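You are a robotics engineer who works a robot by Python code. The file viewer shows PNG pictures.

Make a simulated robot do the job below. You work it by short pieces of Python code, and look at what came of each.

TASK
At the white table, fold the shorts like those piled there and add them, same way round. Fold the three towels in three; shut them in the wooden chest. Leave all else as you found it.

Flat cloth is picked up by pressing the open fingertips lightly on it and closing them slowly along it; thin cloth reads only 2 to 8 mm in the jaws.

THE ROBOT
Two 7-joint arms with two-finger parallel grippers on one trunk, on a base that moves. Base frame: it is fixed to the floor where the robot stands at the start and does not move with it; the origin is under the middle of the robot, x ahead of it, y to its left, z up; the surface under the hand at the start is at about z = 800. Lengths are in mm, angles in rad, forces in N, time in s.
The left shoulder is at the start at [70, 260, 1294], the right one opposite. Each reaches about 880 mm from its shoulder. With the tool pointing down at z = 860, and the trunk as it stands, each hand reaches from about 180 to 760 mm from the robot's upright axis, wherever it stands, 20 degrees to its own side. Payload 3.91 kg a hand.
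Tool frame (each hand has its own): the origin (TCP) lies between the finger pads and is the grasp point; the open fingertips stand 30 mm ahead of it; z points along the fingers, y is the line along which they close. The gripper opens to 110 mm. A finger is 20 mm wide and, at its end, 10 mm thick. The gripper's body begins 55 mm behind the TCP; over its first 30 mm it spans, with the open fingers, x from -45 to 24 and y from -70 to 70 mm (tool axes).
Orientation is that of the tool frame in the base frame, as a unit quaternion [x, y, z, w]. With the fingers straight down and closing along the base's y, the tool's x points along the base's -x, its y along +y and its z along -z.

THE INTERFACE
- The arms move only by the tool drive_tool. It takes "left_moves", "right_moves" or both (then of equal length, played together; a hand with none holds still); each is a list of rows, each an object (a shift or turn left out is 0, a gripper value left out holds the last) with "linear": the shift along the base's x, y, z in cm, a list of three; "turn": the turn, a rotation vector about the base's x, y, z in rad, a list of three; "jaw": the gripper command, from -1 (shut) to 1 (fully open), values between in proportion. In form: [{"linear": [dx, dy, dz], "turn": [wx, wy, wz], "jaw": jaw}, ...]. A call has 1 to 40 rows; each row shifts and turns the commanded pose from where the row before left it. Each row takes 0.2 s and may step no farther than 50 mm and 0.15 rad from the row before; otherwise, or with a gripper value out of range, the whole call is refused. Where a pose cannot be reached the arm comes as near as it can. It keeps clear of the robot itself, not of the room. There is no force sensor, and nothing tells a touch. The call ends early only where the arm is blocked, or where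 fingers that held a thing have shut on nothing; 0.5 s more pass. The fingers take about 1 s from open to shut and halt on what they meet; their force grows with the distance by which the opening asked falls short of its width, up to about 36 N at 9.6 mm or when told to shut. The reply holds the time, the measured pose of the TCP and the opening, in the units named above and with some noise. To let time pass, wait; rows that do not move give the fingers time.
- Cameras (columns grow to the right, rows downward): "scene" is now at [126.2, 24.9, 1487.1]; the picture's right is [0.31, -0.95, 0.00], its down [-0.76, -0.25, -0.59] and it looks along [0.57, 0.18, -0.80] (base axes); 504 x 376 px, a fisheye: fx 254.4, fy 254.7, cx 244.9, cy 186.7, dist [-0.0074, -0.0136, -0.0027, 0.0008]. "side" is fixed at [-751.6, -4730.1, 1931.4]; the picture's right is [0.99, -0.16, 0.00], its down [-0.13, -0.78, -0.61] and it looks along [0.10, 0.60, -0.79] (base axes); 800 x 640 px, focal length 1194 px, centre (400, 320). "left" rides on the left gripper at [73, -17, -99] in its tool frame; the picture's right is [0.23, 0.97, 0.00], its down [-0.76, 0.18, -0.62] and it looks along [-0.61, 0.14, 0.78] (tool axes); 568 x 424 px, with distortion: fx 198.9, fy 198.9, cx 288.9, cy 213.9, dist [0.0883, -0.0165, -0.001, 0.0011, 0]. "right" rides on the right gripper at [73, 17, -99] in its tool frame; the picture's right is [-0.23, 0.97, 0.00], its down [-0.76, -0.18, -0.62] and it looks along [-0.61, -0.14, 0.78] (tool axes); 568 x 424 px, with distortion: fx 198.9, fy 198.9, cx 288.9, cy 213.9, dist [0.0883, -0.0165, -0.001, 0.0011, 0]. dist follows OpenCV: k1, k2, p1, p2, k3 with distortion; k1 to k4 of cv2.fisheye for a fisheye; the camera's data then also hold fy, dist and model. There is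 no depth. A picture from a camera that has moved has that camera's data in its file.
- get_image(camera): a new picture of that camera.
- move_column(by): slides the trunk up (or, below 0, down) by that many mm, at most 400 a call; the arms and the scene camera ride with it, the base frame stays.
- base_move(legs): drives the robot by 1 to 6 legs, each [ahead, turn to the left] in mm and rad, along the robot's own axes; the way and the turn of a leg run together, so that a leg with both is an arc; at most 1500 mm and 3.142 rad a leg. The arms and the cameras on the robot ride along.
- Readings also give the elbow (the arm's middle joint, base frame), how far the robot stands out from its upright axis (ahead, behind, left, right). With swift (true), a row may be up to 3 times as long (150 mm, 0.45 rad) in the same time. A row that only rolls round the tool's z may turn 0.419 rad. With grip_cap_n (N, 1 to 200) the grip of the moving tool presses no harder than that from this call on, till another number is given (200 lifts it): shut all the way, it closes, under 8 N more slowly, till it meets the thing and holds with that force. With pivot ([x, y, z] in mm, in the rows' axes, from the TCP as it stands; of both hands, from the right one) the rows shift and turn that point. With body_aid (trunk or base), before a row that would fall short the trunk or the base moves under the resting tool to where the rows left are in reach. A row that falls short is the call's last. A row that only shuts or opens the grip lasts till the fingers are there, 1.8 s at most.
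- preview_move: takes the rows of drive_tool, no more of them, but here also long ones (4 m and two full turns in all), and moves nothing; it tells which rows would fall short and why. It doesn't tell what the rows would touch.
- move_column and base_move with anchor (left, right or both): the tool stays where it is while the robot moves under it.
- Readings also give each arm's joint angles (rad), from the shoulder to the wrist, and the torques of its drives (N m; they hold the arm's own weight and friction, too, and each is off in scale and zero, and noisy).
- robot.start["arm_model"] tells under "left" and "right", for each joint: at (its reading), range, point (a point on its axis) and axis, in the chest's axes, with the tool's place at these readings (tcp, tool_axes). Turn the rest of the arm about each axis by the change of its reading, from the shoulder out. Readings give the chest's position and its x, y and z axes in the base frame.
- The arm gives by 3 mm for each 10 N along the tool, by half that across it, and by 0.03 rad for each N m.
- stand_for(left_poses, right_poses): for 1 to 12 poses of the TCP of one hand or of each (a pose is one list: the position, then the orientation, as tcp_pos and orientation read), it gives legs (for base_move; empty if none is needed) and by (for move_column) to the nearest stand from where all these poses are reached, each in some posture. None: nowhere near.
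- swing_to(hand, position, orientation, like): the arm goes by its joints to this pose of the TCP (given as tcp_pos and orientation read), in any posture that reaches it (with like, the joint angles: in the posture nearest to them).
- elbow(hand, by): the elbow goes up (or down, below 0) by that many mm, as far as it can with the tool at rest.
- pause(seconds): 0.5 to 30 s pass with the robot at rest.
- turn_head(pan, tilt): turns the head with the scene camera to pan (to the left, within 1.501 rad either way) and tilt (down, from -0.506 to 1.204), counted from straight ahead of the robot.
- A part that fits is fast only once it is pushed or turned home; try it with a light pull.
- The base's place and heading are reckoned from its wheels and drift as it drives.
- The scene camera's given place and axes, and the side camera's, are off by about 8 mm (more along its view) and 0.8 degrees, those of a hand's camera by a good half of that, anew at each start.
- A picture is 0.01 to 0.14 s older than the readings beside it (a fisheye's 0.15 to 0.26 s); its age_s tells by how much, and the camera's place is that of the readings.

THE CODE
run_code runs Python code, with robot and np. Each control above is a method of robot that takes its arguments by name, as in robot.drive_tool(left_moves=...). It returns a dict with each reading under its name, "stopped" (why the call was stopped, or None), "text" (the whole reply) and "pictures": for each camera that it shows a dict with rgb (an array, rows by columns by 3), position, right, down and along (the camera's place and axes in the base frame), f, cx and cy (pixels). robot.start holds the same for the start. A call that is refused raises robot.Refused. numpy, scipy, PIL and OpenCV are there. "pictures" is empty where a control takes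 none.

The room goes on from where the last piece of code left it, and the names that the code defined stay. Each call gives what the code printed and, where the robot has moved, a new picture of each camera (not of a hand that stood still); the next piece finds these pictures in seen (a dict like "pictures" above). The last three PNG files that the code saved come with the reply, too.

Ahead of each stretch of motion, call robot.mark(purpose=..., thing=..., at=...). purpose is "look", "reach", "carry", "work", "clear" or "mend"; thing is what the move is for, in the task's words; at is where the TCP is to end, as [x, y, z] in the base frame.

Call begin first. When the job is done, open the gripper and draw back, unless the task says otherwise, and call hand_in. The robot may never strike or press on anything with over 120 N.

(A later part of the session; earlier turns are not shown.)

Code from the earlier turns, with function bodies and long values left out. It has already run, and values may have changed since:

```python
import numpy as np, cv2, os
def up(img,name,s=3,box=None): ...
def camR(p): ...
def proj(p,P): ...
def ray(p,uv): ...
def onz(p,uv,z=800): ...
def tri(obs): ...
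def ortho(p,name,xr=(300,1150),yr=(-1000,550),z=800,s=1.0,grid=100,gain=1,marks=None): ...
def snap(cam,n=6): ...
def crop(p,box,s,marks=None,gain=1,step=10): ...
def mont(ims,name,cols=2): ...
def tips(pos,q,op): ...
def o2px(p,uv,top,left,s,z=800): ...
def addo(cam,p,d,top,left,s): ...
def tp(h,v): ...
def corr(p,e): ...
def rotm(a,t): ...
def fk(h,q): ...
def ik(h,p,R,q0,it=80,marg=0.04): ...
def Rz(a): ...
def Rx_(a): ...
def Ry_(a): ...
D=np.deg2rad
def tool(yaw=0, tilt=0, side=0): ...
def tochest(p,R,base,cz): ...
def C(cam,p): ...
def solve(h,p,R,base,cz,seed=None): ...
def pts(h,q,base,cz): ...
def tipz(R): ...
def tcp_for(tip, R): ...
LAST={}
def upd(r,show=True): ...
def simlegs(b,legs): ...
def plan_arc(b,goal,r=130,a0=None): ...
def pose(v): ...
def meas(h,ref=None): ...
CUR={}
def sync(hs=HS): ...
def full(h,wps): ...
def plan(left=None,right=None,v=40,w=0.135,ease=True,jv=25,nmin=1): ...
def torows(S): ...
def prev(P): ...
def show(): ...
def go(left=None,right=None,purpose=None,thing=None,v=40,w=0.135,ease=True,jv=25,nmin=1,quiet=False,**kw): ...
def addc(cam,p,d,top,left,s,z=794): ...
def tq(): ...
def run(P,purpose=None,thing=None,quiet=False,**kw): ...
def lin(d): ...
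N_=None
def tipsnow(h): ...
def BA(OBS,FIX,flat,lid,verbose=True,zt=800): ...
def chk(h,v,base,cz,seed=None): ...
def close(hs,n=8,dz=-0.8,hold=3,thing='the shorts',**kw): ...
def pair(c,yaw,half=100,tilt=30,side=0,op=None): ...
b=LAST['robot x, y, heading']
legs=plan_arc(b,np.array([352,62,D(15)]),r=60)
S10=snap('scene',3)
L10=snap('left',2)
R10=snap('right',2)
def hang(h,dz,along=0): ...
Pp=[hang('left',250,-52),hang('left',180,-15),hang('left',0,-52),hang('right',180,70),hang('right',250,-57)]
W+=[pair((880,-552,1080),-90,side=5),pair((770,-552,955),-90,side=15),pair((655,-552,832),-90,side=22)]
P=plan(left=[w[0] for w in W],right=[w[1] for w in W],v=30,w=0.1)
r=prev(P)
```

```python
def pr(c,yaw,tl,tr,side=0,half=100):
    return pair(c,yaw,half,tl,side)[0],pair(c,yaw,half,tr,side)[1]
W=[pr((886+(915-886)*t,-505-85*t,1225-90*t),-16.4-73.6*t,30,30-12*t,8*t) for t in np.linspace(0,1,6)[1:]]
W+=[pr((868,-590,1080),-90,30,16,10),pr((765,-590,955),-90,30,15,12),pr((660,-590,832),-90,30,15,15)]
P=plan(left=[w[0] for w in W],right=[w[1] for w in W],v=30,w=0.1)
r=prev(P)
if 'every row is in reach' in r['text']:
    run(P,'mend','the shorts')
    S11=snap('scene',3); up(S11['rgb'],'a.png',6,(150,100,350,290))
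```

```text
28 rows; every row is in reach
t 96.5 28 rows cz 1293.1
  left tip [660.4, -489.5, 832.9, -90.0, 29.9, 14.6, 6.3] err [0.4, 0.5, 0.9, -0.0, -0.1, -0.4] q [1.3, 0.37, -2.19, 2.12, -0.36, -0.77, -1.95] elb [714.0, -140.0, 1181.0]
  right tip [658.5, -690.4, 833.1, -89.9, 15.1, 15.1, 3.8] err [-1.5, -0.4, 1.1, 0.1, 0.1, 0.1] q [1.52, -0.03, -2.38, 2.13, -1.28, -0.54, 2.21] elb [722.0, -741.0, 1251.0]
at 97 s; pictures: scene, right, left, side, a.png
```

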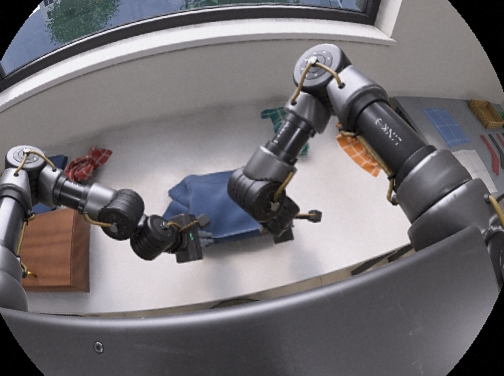

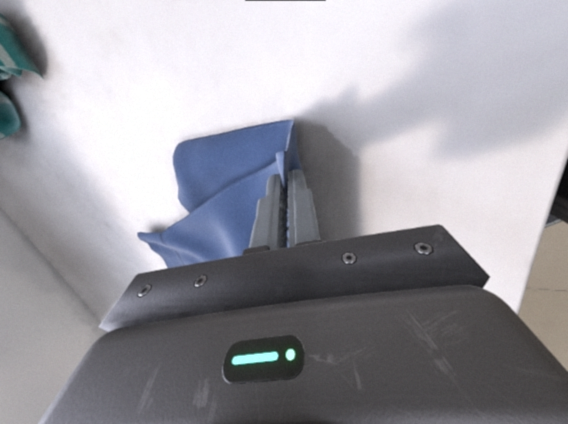

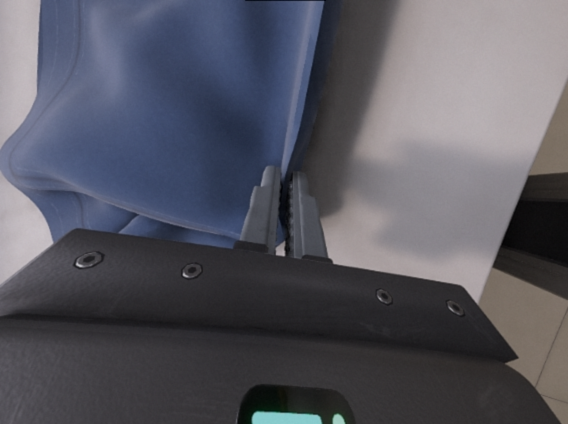

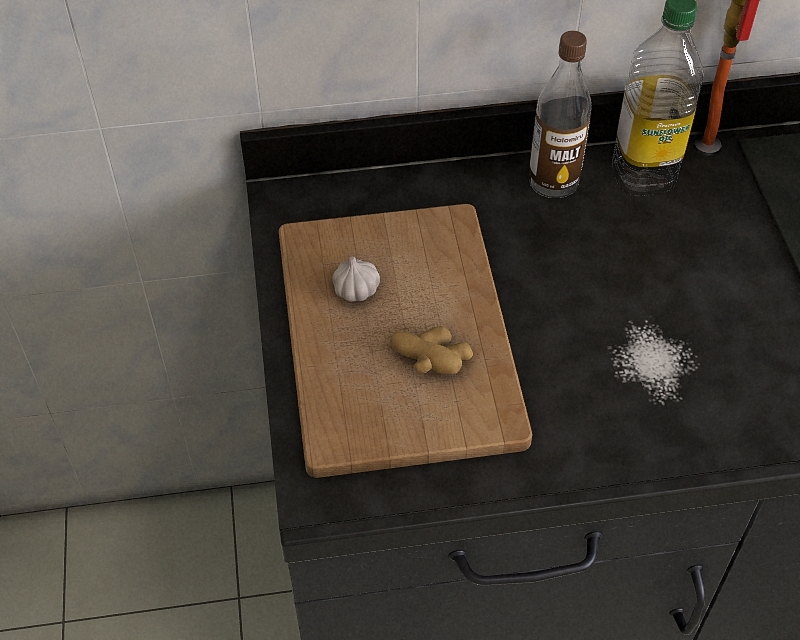

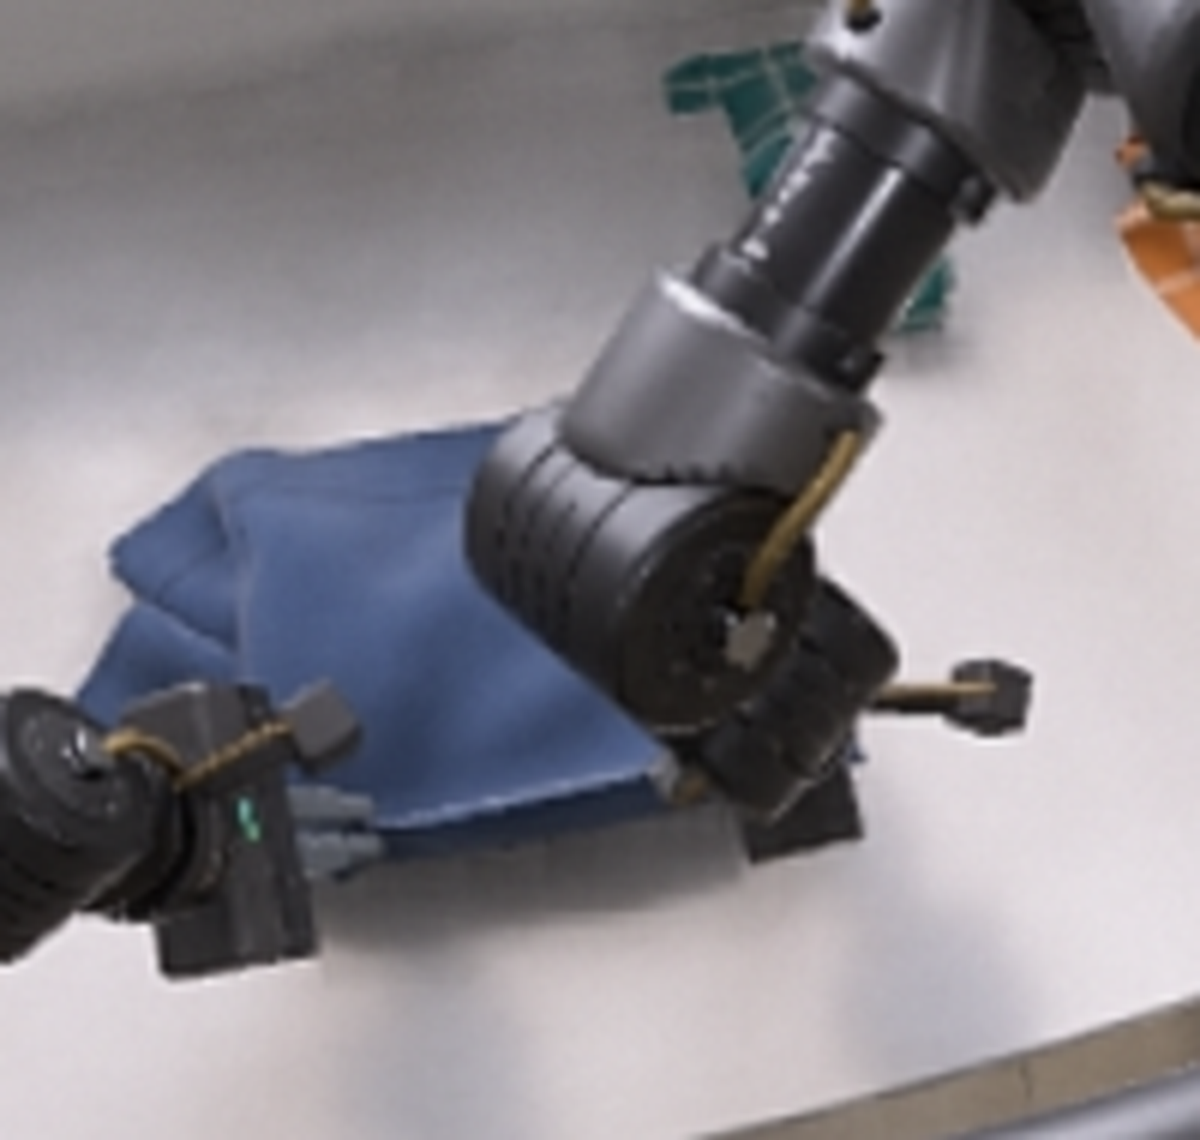

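```python
go(left=[(652,-490,828,N_,N_,N_,40)],right=[(652,-690,828,N_,N_,N_,40)],purpose='mend',thing='the shorts',jv=14,quiet=True)
go(left=[(660,-470,880,-85,28,10,45),(800,-290,960,-30,25,0,50)],right=[(660,-700,880,-80,15,10,45),(820,-760,960,20,20,0,50)],purpose='mend',thing='the shorts')
S11=snap('scene',4); L11=snap('left',3); R11=snap('right',3)
ortho(C('scene',S11),'a.png',xr=(550,1000),yr=(-850,-280),z=808,s=2.4,grid=50,gain=1.3)
ortho(C('left',L11),'b.png',xr=(550,1000),yr=(-850,-280),z=808,s=2.4,grid=50,gain=1.5)
ortho(C('right',R11),'c.png',xr=(550,1000),yr=(-850,-280),z=808,s=2.4,grid=50,gain=1.3)
```

```text
t 101.4 16 rows cz 1294.2
  left tip [800.1, -289.3, 960.0, -30.3, 24.5, -0.1, 50.0] err [0.1, 0.7, 0.0, -0.3, -0.5, -0.1] q [1.78, 0.74, -2.16, 2.16, -0.81, -0.43, -0.79] elb [669.0, -17.0, 1340.0]
  right tip [818.6, -760.2, 960.9, 20.1, 20.0, 0.2, 50.0] err [-1.4, -0.2, 0.9, 0.1, 0.0, 0.2] q [1.8, 0.68, -2.15, 2.0, -0.87, -0.28, -0.73] elb [645.0, -989.0, 1348.0]
at 101 s; pictures: scene, right, left, side, a.png, b.png, c.png
```

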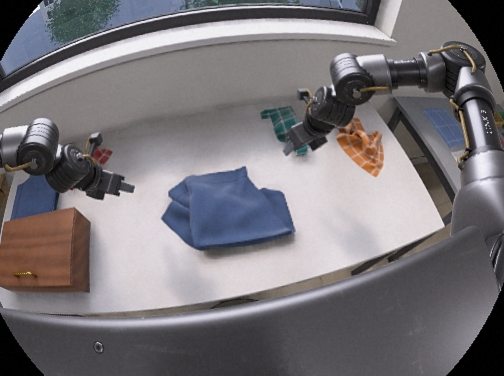

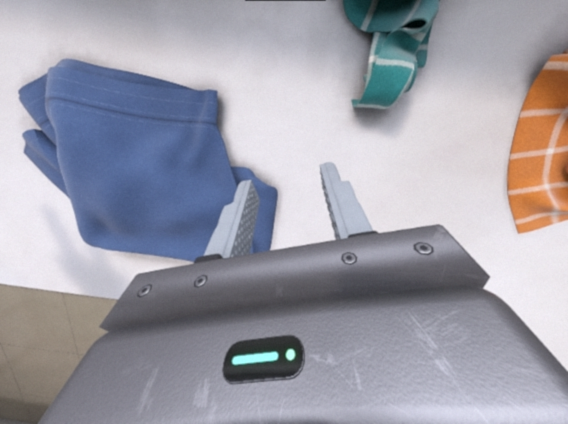

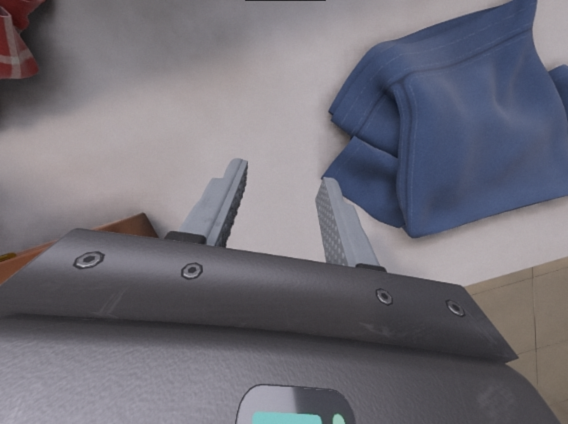

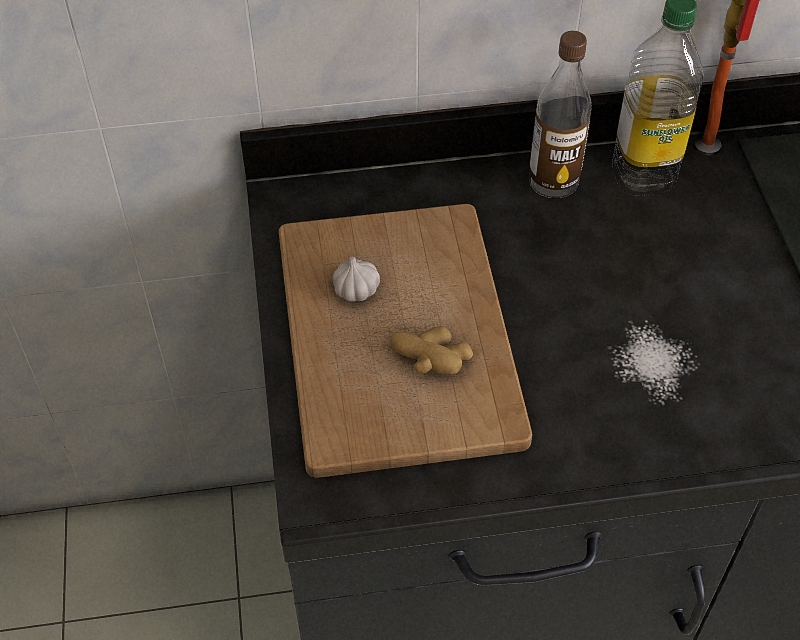

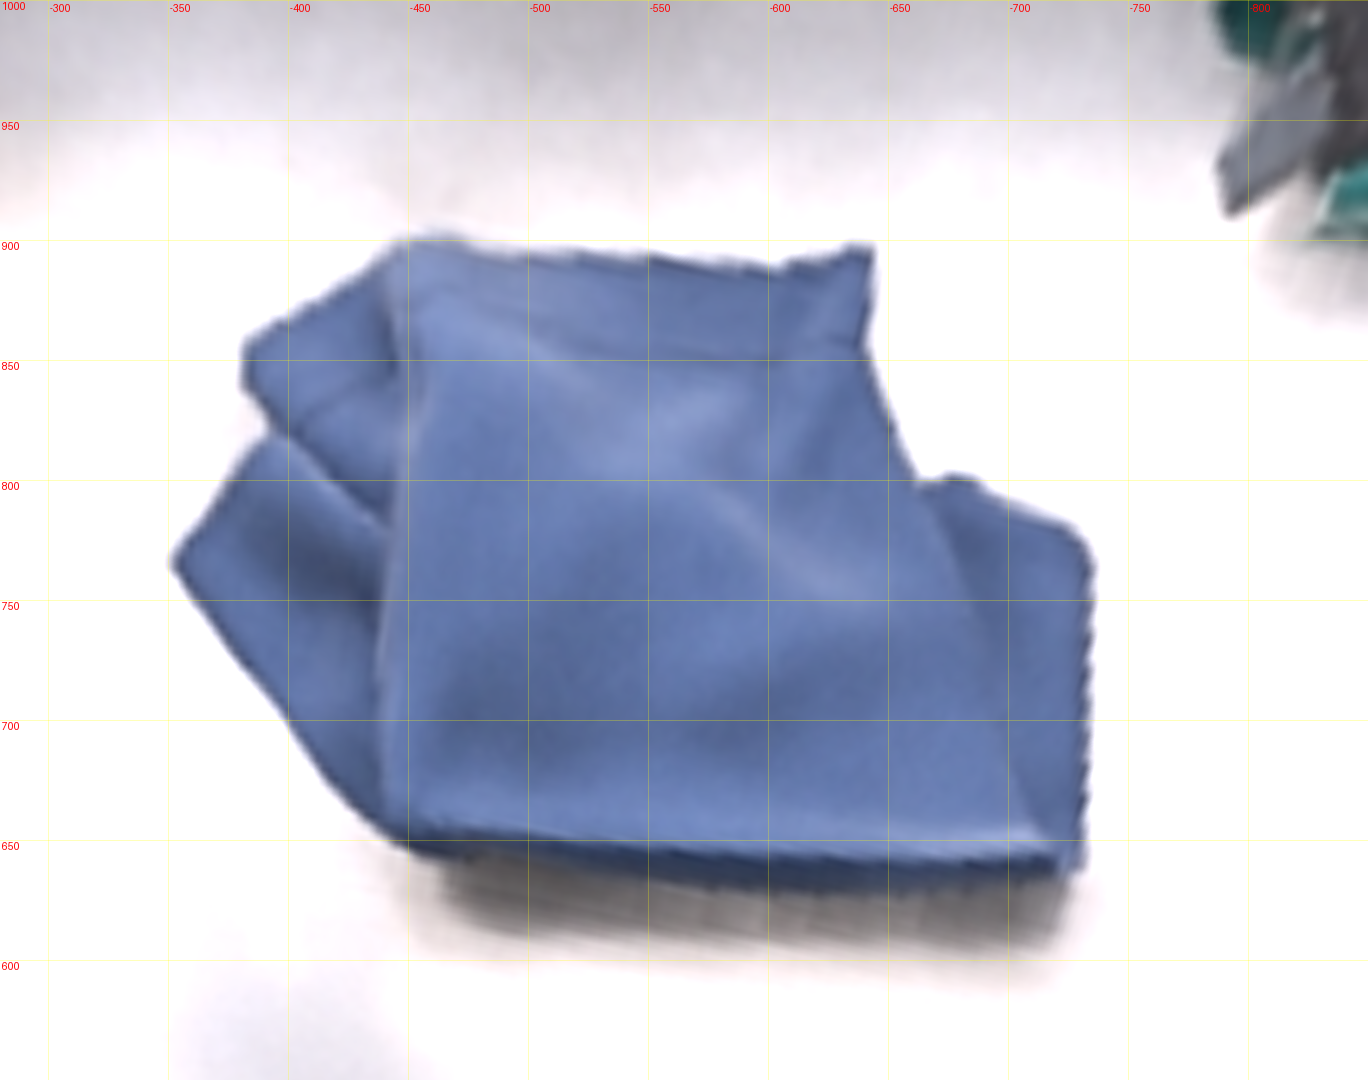

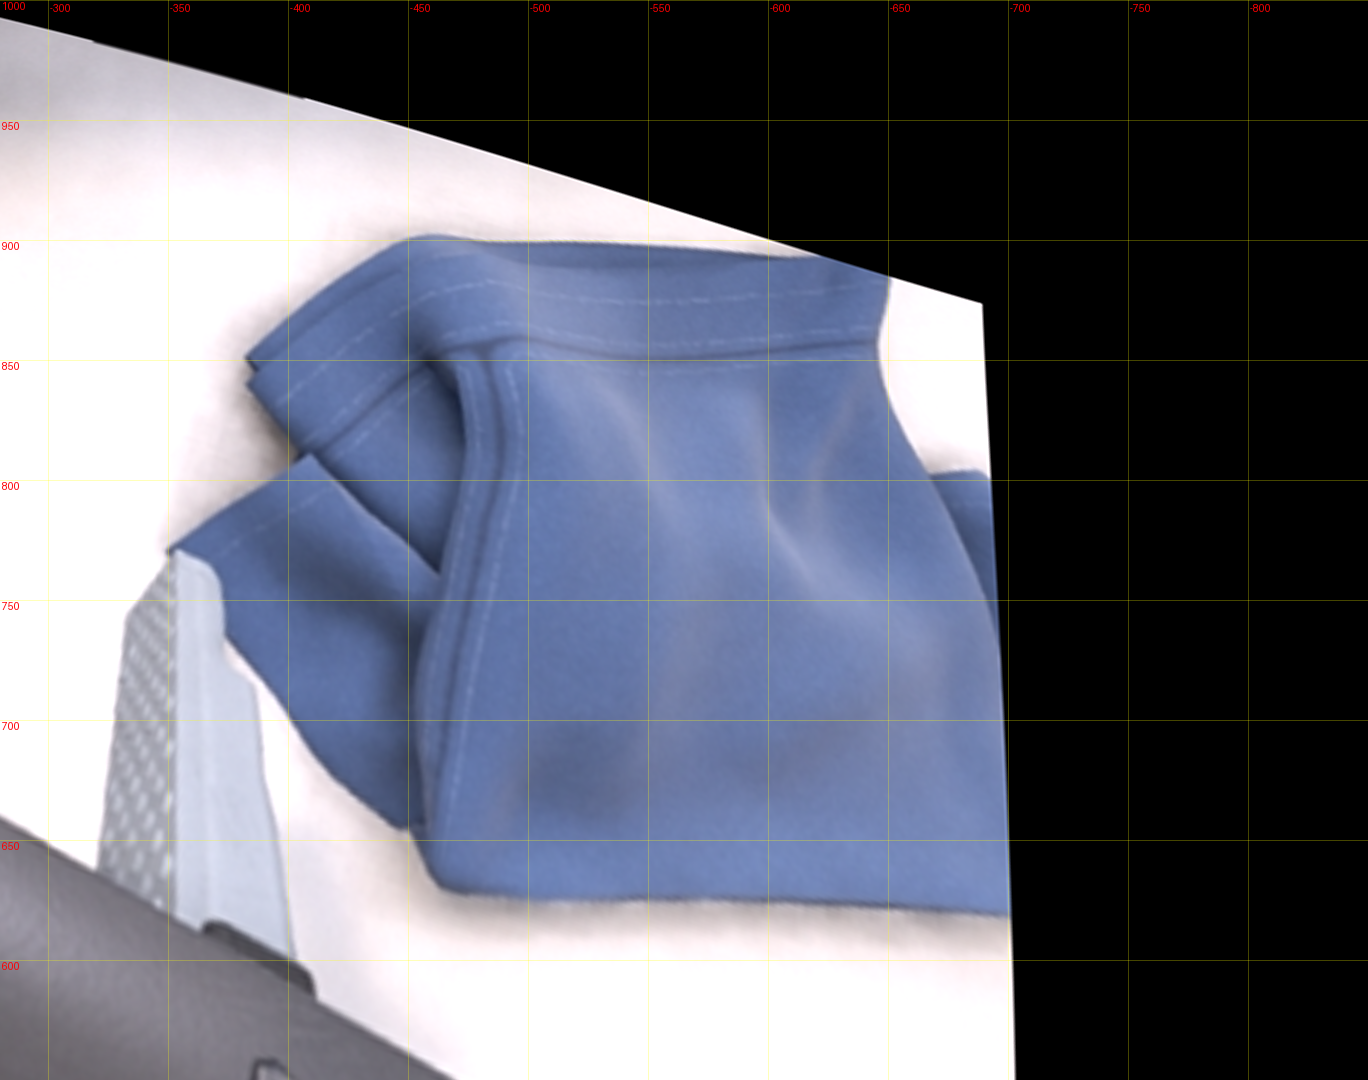

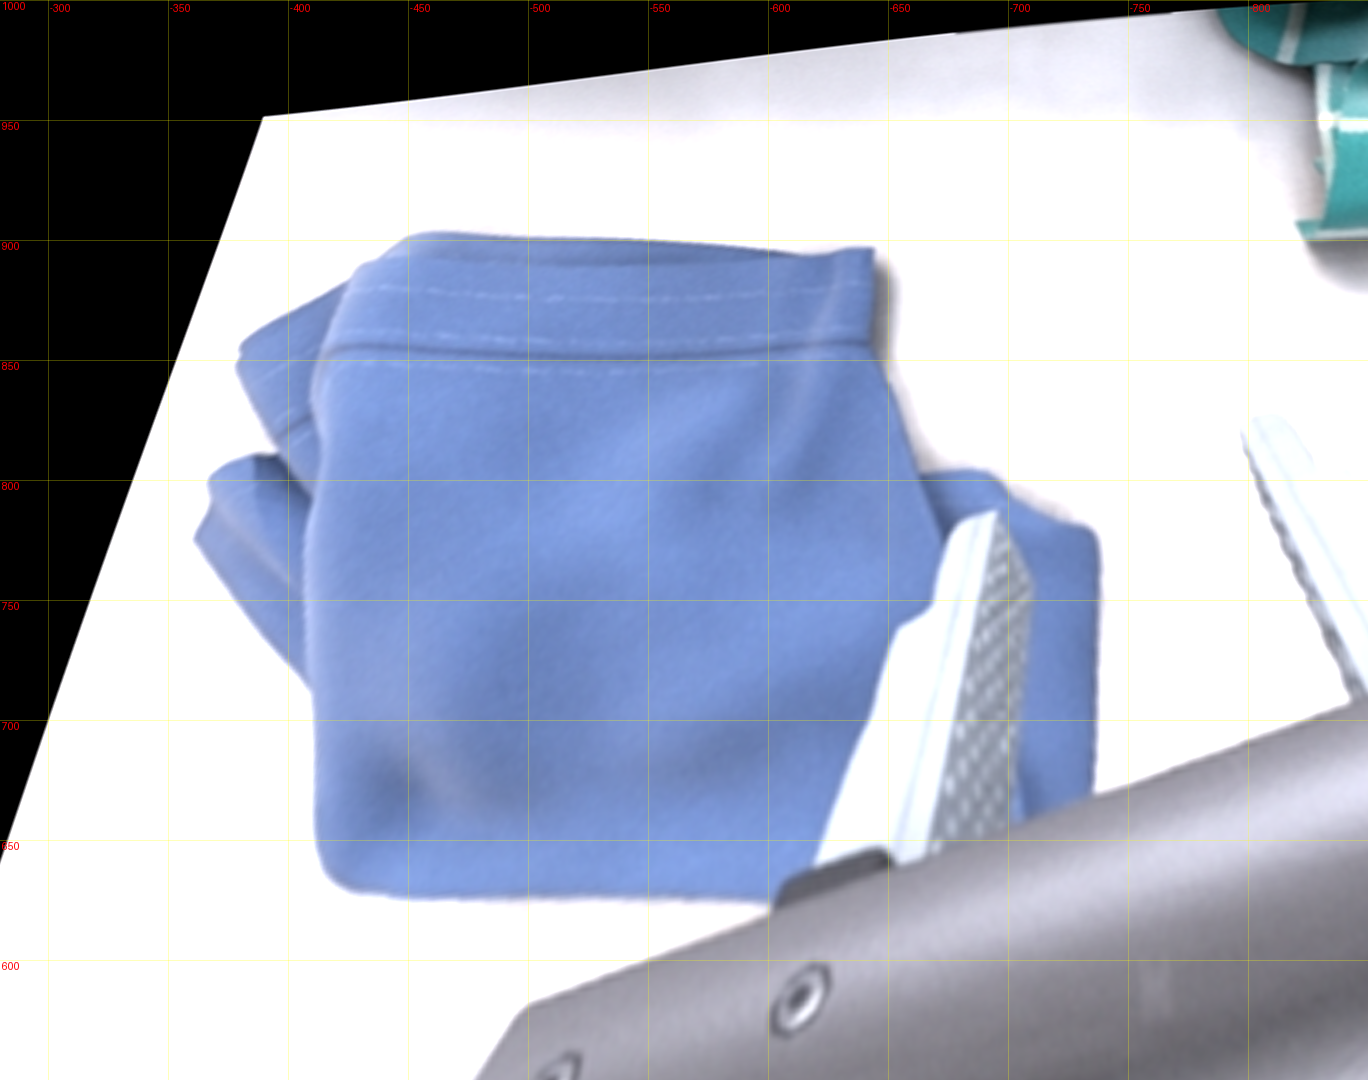

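```python
P=plan(left=[(880,-80,1000,20,35,0,50),(950,210,985,62,48,0,50)],v=45)
r=prev(P)
if 'every row is in reach' in r['text']:
    run(P,'look','the piled shorts')
    LP=snap('left',6)
    ortho(C('left',LP),'a.png',xr=(820,1200),yr=(40,420),z=818,s=3.4,grid=50,gain=1.9)
    crop(LP,(130,0,480,240),4,gain=2.0,step=0).save('b.png')
```

```text
15 rows; every row is in reach
t 104.9 15 rows cz 1293.0
  left tip [949.9, 211.2, 985.5, 61.9, 47.7, -0.0, 50.0] err [-0.1, 1.2, 0.5, -0.1, -0.3, -0.0] q [1.62, 0.9, -2.15, 0.99, -0.88, -0.48, -0.32] elb [633.0, 29.0, 1290.0]
  right tip [818.7, -760.1, 961.4, 20.0, 20.1, 0.1, 50.0] err [-1.3, -0.1, 1.4, 0.0, 0.1, 0.1] q [1.8, 0.68, -2.14, 2.0, -0.88, -0.27, -0.72] elb [644.0, -989.0, 1347.0]
at 105 s; pictures: scene, left, side, a.png, b.png
```

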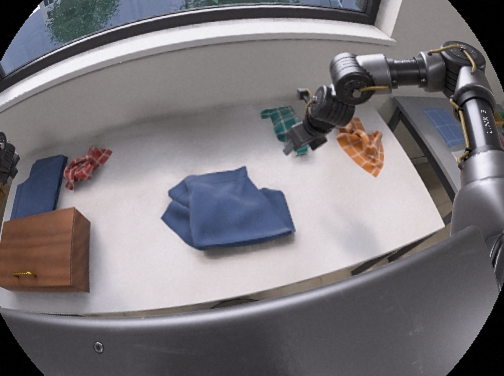

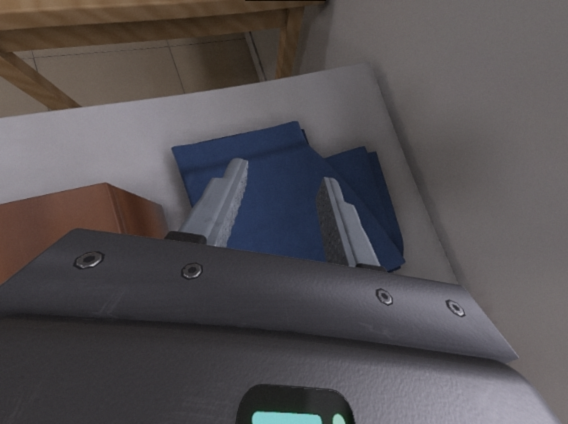

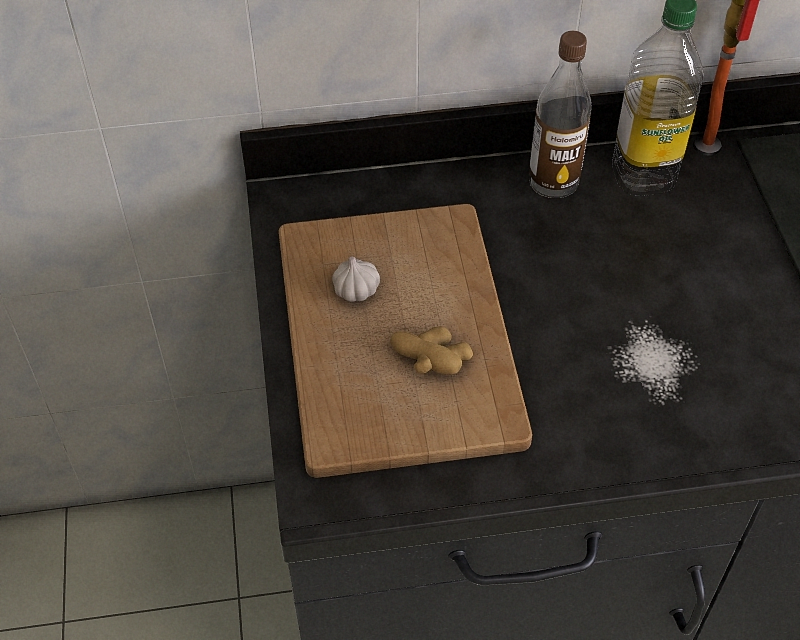

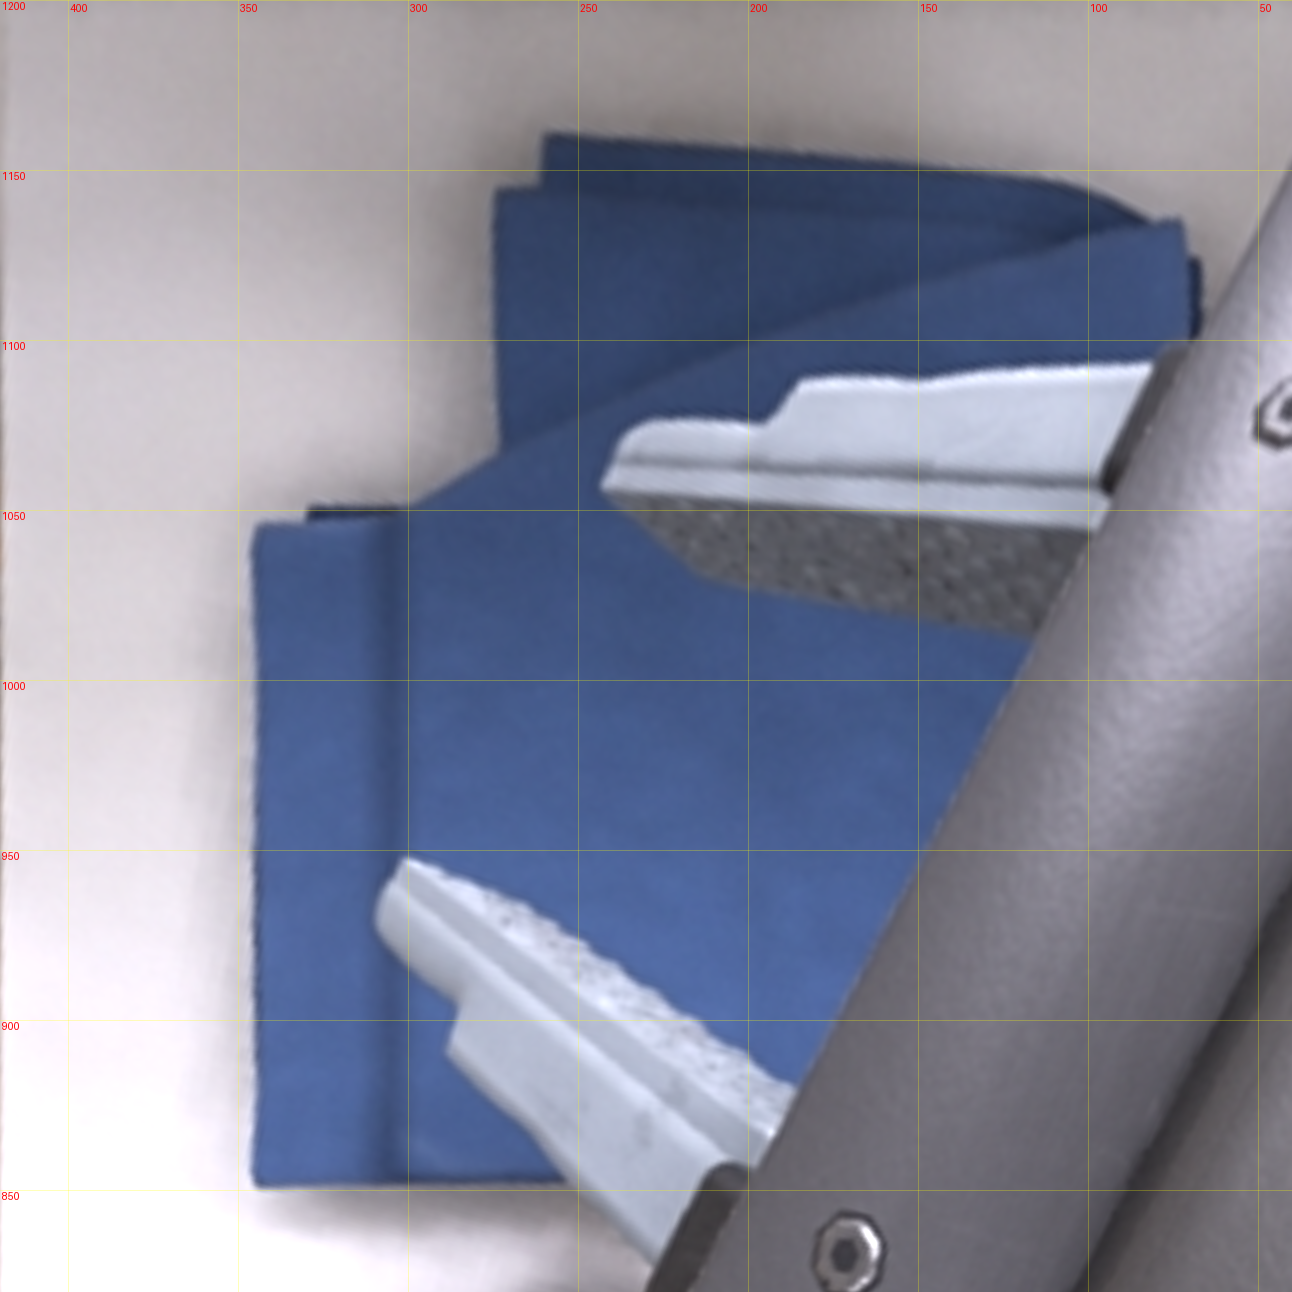

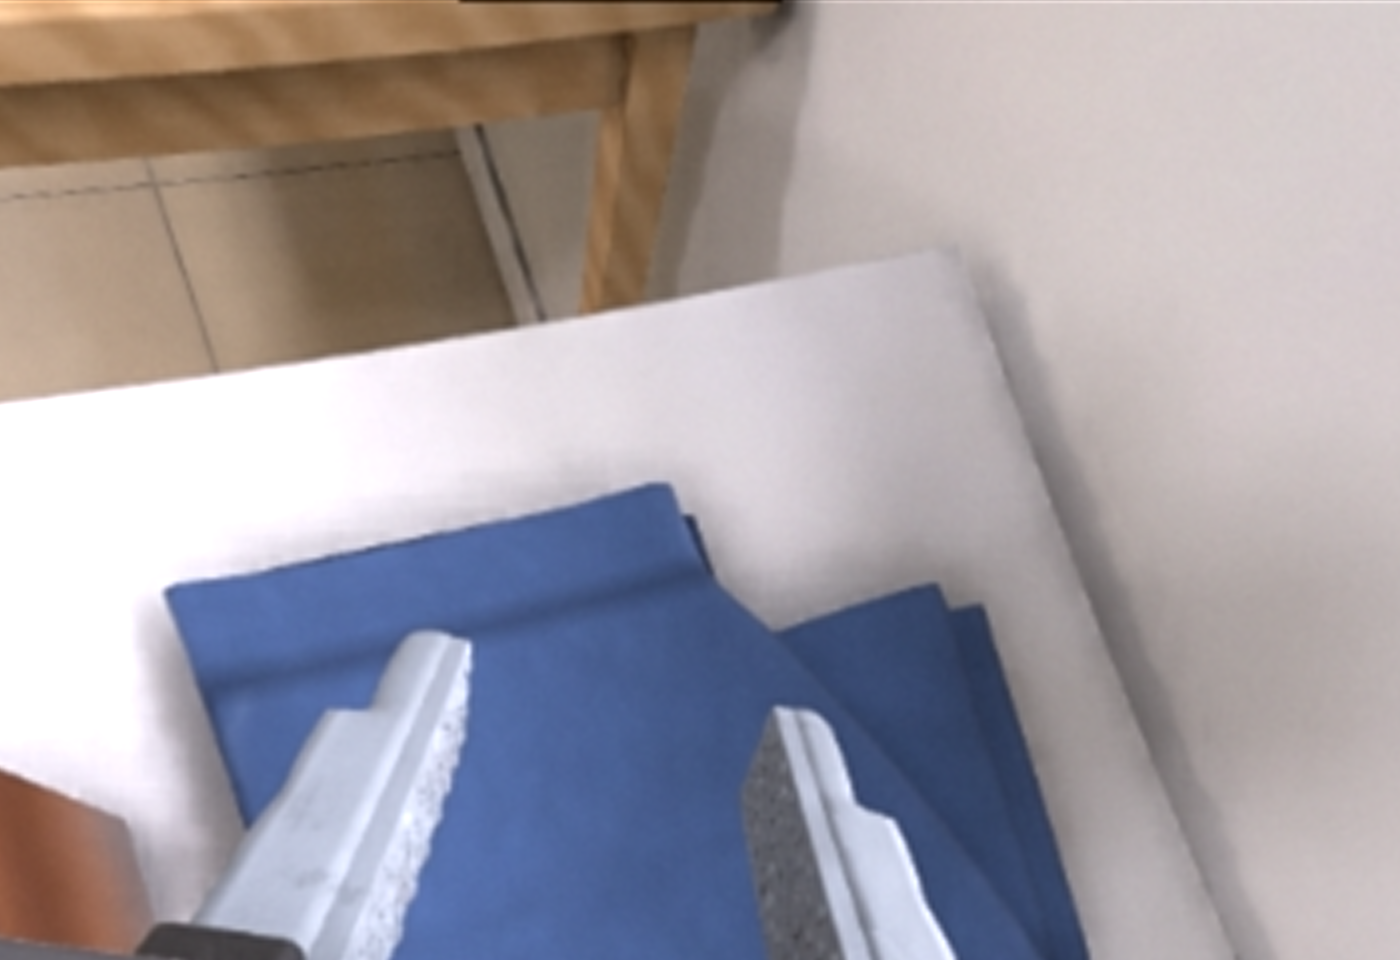

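```python
P=plan(left=[(890,-150,1000,10,35,0,46),(850,-500,930,-35,32,0,46),(868,-612,835,-45,32,0,46)],right=[(815,-790,975,25,20,0,50),(810,-830,990,40,22,0,46),(810,-850,1000,50,25,0,46)],v=45)
r=prev(P)
if 'every row is in reach' in r['text']:
    run(P,'mend','the shorts')
    L12=snap('left',3); R12=snap('right',3)
    ortho(C('left',L12),'a.png',xr=(780,960),yr=(-720,-480),z=805,s=5,grid=25,gain=1.7)
    crop(R12,(0,0,330,260),4,gain=1.3,step=0).save('b.png')
```

```text
21 rows; every row is in reach
t 109.7 21 rows cz 1293.2
  left tip [867.3, -611.3, 835.1, -45.2, 31.8, -0.1, 46.2] err [-0.7, 0.7, 0.1, -0.2, -0.2, -0.1] q [1.38, -0.04, -2.06, 1.31, -0.58, -0.38, -1.05] elb [731.0, -296.0, 1206.0]
  right tip [808.3, -850.4, 1000.8, 50.0, 25.1, 0.3, 46.2] err [-1.7, -0.4, 0.8, -0.0, 0.1, 0.3] q [1.87, 1.03, -2.11, 1.91, -0.82, 0.08, -1.61] elb [547.0, -1080.0, 1341.0]
at 110 s; pictures: scene, right, left, side, a.png, b.png
```

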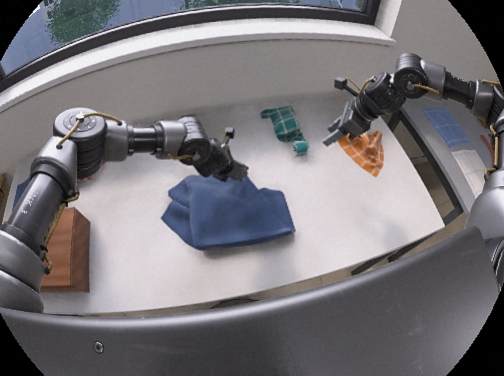

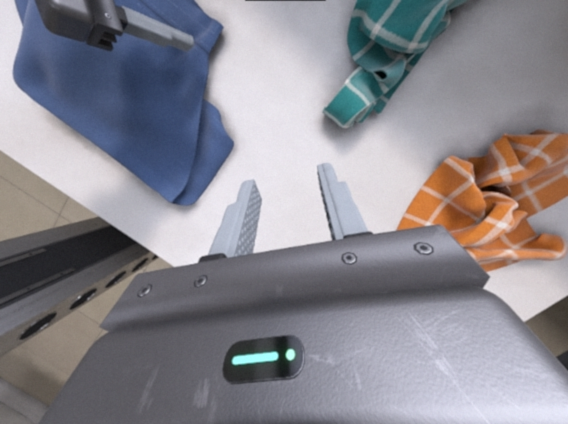

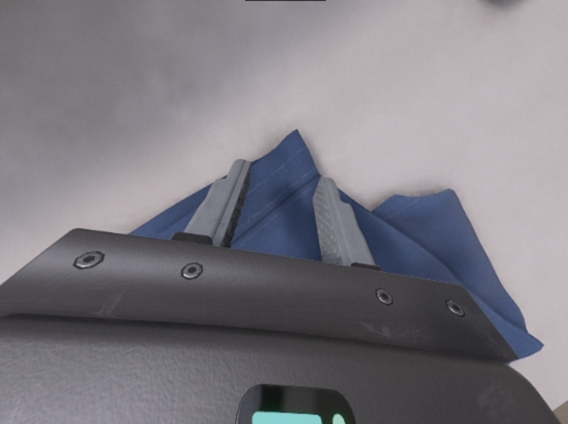

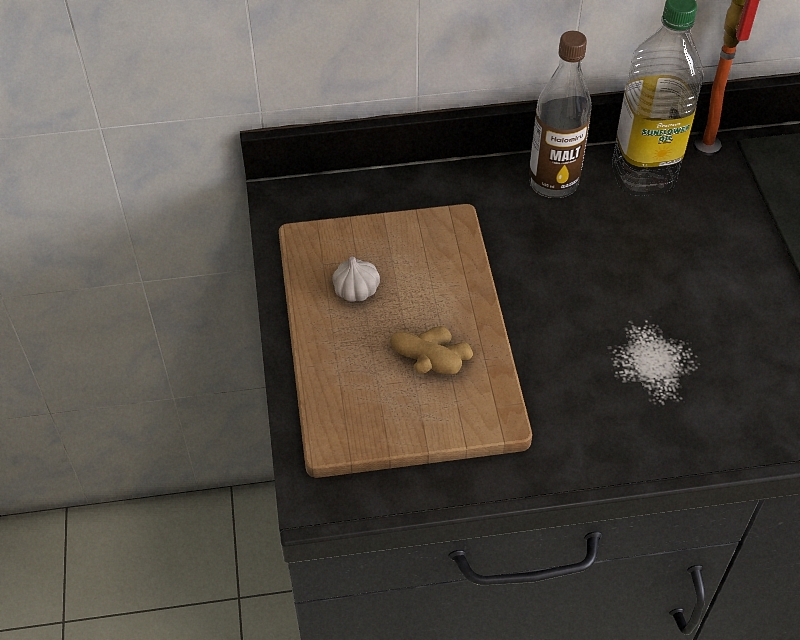

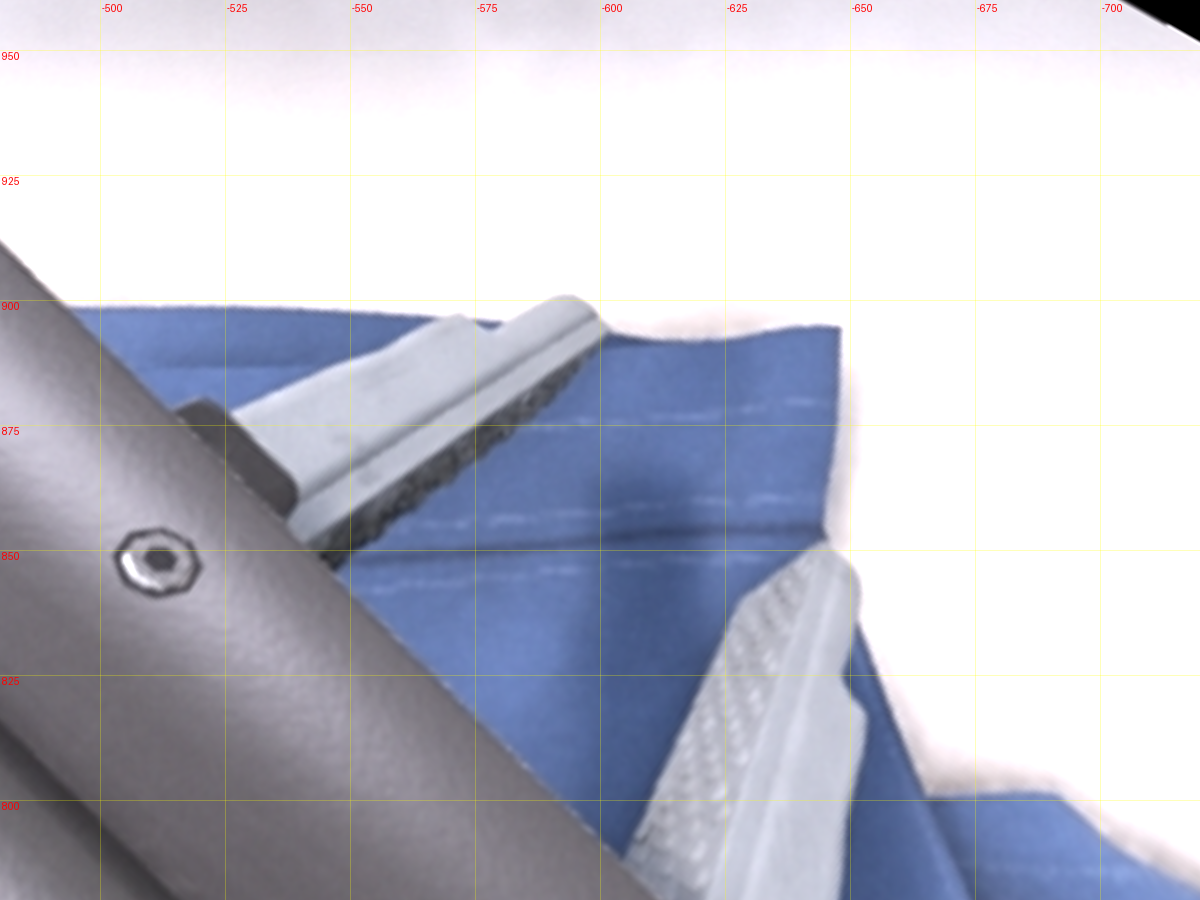

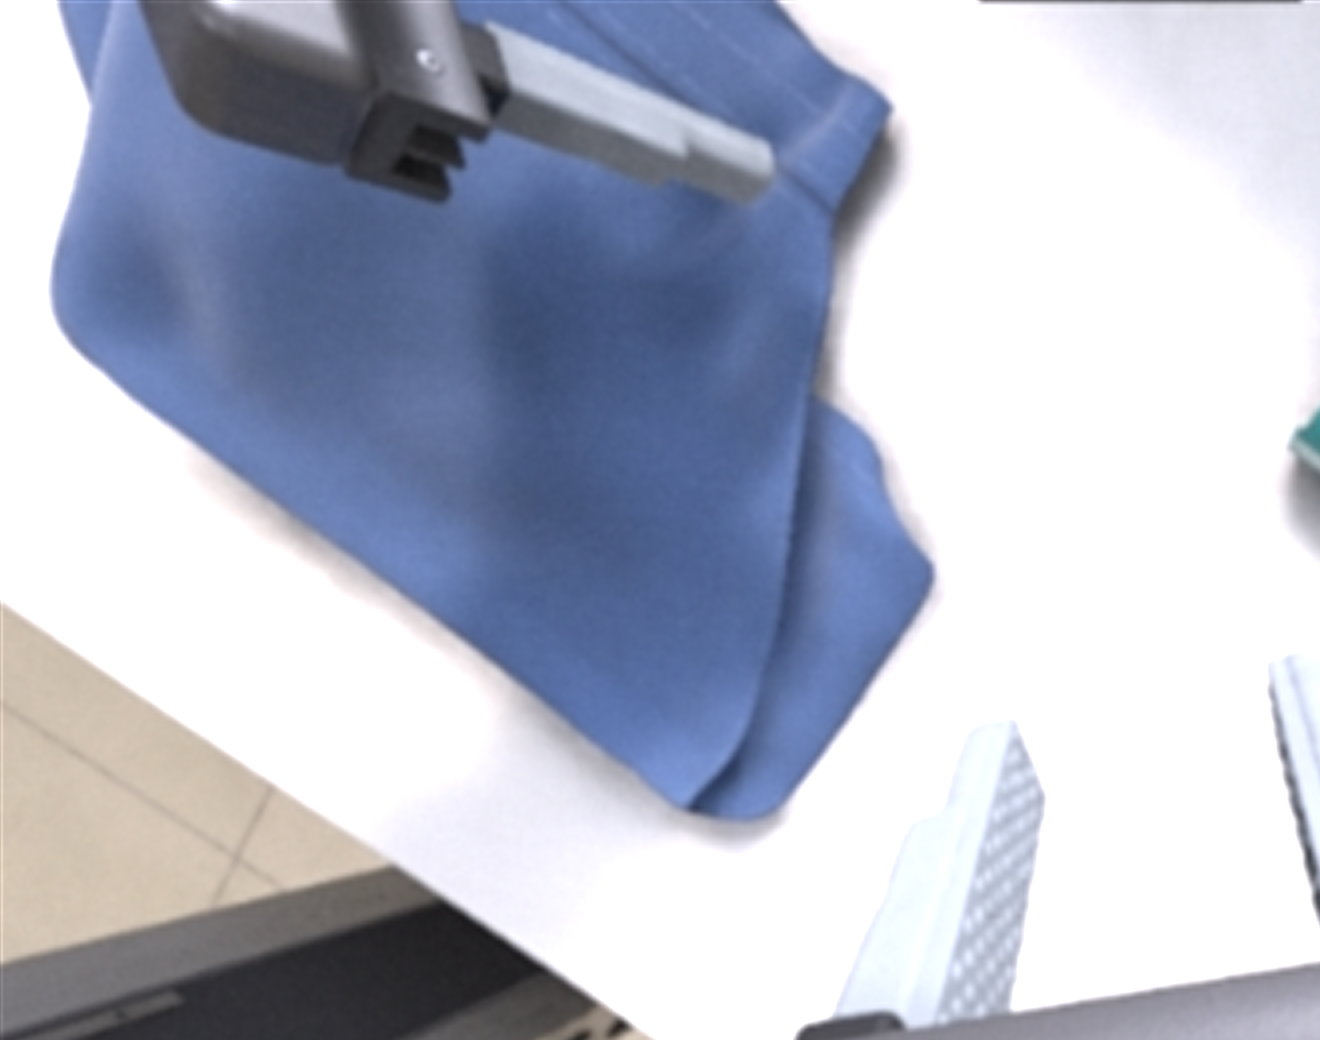

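```python
def close(hs,step=12,thing='the shorts',purpose='work',**kw):
    d={}; n=max(2,int(np.ceil(max(CUR[h][6] for h in hs)/step)))
    for h in hs:
        c=CUR[h]; d[h]=[(N_,N_,N_,N_,N_,N_,c[6]*(1-i/n)) for i in range(1,n+1)]
    return run(lin(d),purpose,thing,**kw)
go(left=[(874,-627,805)],v=14,purpose='mend',thing='the shorts')
close(['left'],purpose='mend')
go(left=[(862,-595,880,-45,32,0),(820,-470,985,-35,30,0),(790,-330,1020,-20,25,0)],v=30,purpose='mend',thing='the shorts')
S12=snap('scene',3); R12=snap('right',3)
up(S12['rgb'],'a.png',6,(120,100,340,290))
crop(R12,(0,0,330,260),4,gain=1.3,step=0).save('b.png')
```

```text
t 110.8 4 rows cz 1293.4
  left tip [874.0, -625.5, 808.2, -45.0, 32.0, 0.1, 46.2] err [-0.0, 1.5, 3.2, 0.0, 0.0, 0.1] q [1.31, -0.1, -2.08, 1.16, -0.54, -0.34, -1.11] elb [721.0, -318.0, 1183.0]
  right tip [807.3, -849.8, 1001.5, 50.0, 25.1, 0.2, 46.2] err [-2.7, 0.2, 1.5, -0.0, 0.1, 0.2] q [1.86, 1.03, -2.11, 1.91, -0.82, 0.07, -1.6] elb [547.0, -1080.0, 1341.0]
t 113.2 4 rows cz 1293.2
  left tip [874.5, -626.3, 808.3, -45.4, 31.9, -0.1, 4.9] err [0.5, 0.7, 3.3, -0.4, -0.1, -0.1] q [1.31, -0.09, -2.08, 1.16, -0.54, -0.33, -1.11] elb [720.9, -318.0, 1184.0]
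  right tip [807.4, -850.4, 1001.3, 50.0, 25.1, 0.2, 46.2] err [-2.6, -0.4, 1.3, -0.0, 0.1, 0.2] q [1.87, 1.03, -2.11, 1.91, -0.82, 0.07, -1.6] elb [547.0, -1080.0, 1341.0]
t 116.7 15 rows cz 1292.4
  left tip [790.2, -329.2, 1020.5, -20.3, 24.5, -0.2, 4.5] err [0.2, 0.8, 0.5, -0.3, -0.5, -0.2] q [1.87, 0.59, -2.0, 2.27, -1.1, -0.39, -0.27] elb [693.0, -68.0, 1377.0]
  right tip [808.2, -850.4, 1000.9, 50.0, 25.1, 0.3, 46.2] err [-1.8, -0.4, 0.9, -0.0, 0.1, 0.3] q [1.87, 1.03, -2.11, 1.91, -0.82, 0.08, -1.6] elb [546.0, -1080.0, 1341.0]
at 118 s; pictures: scene, left, side, a.png, b.png
```

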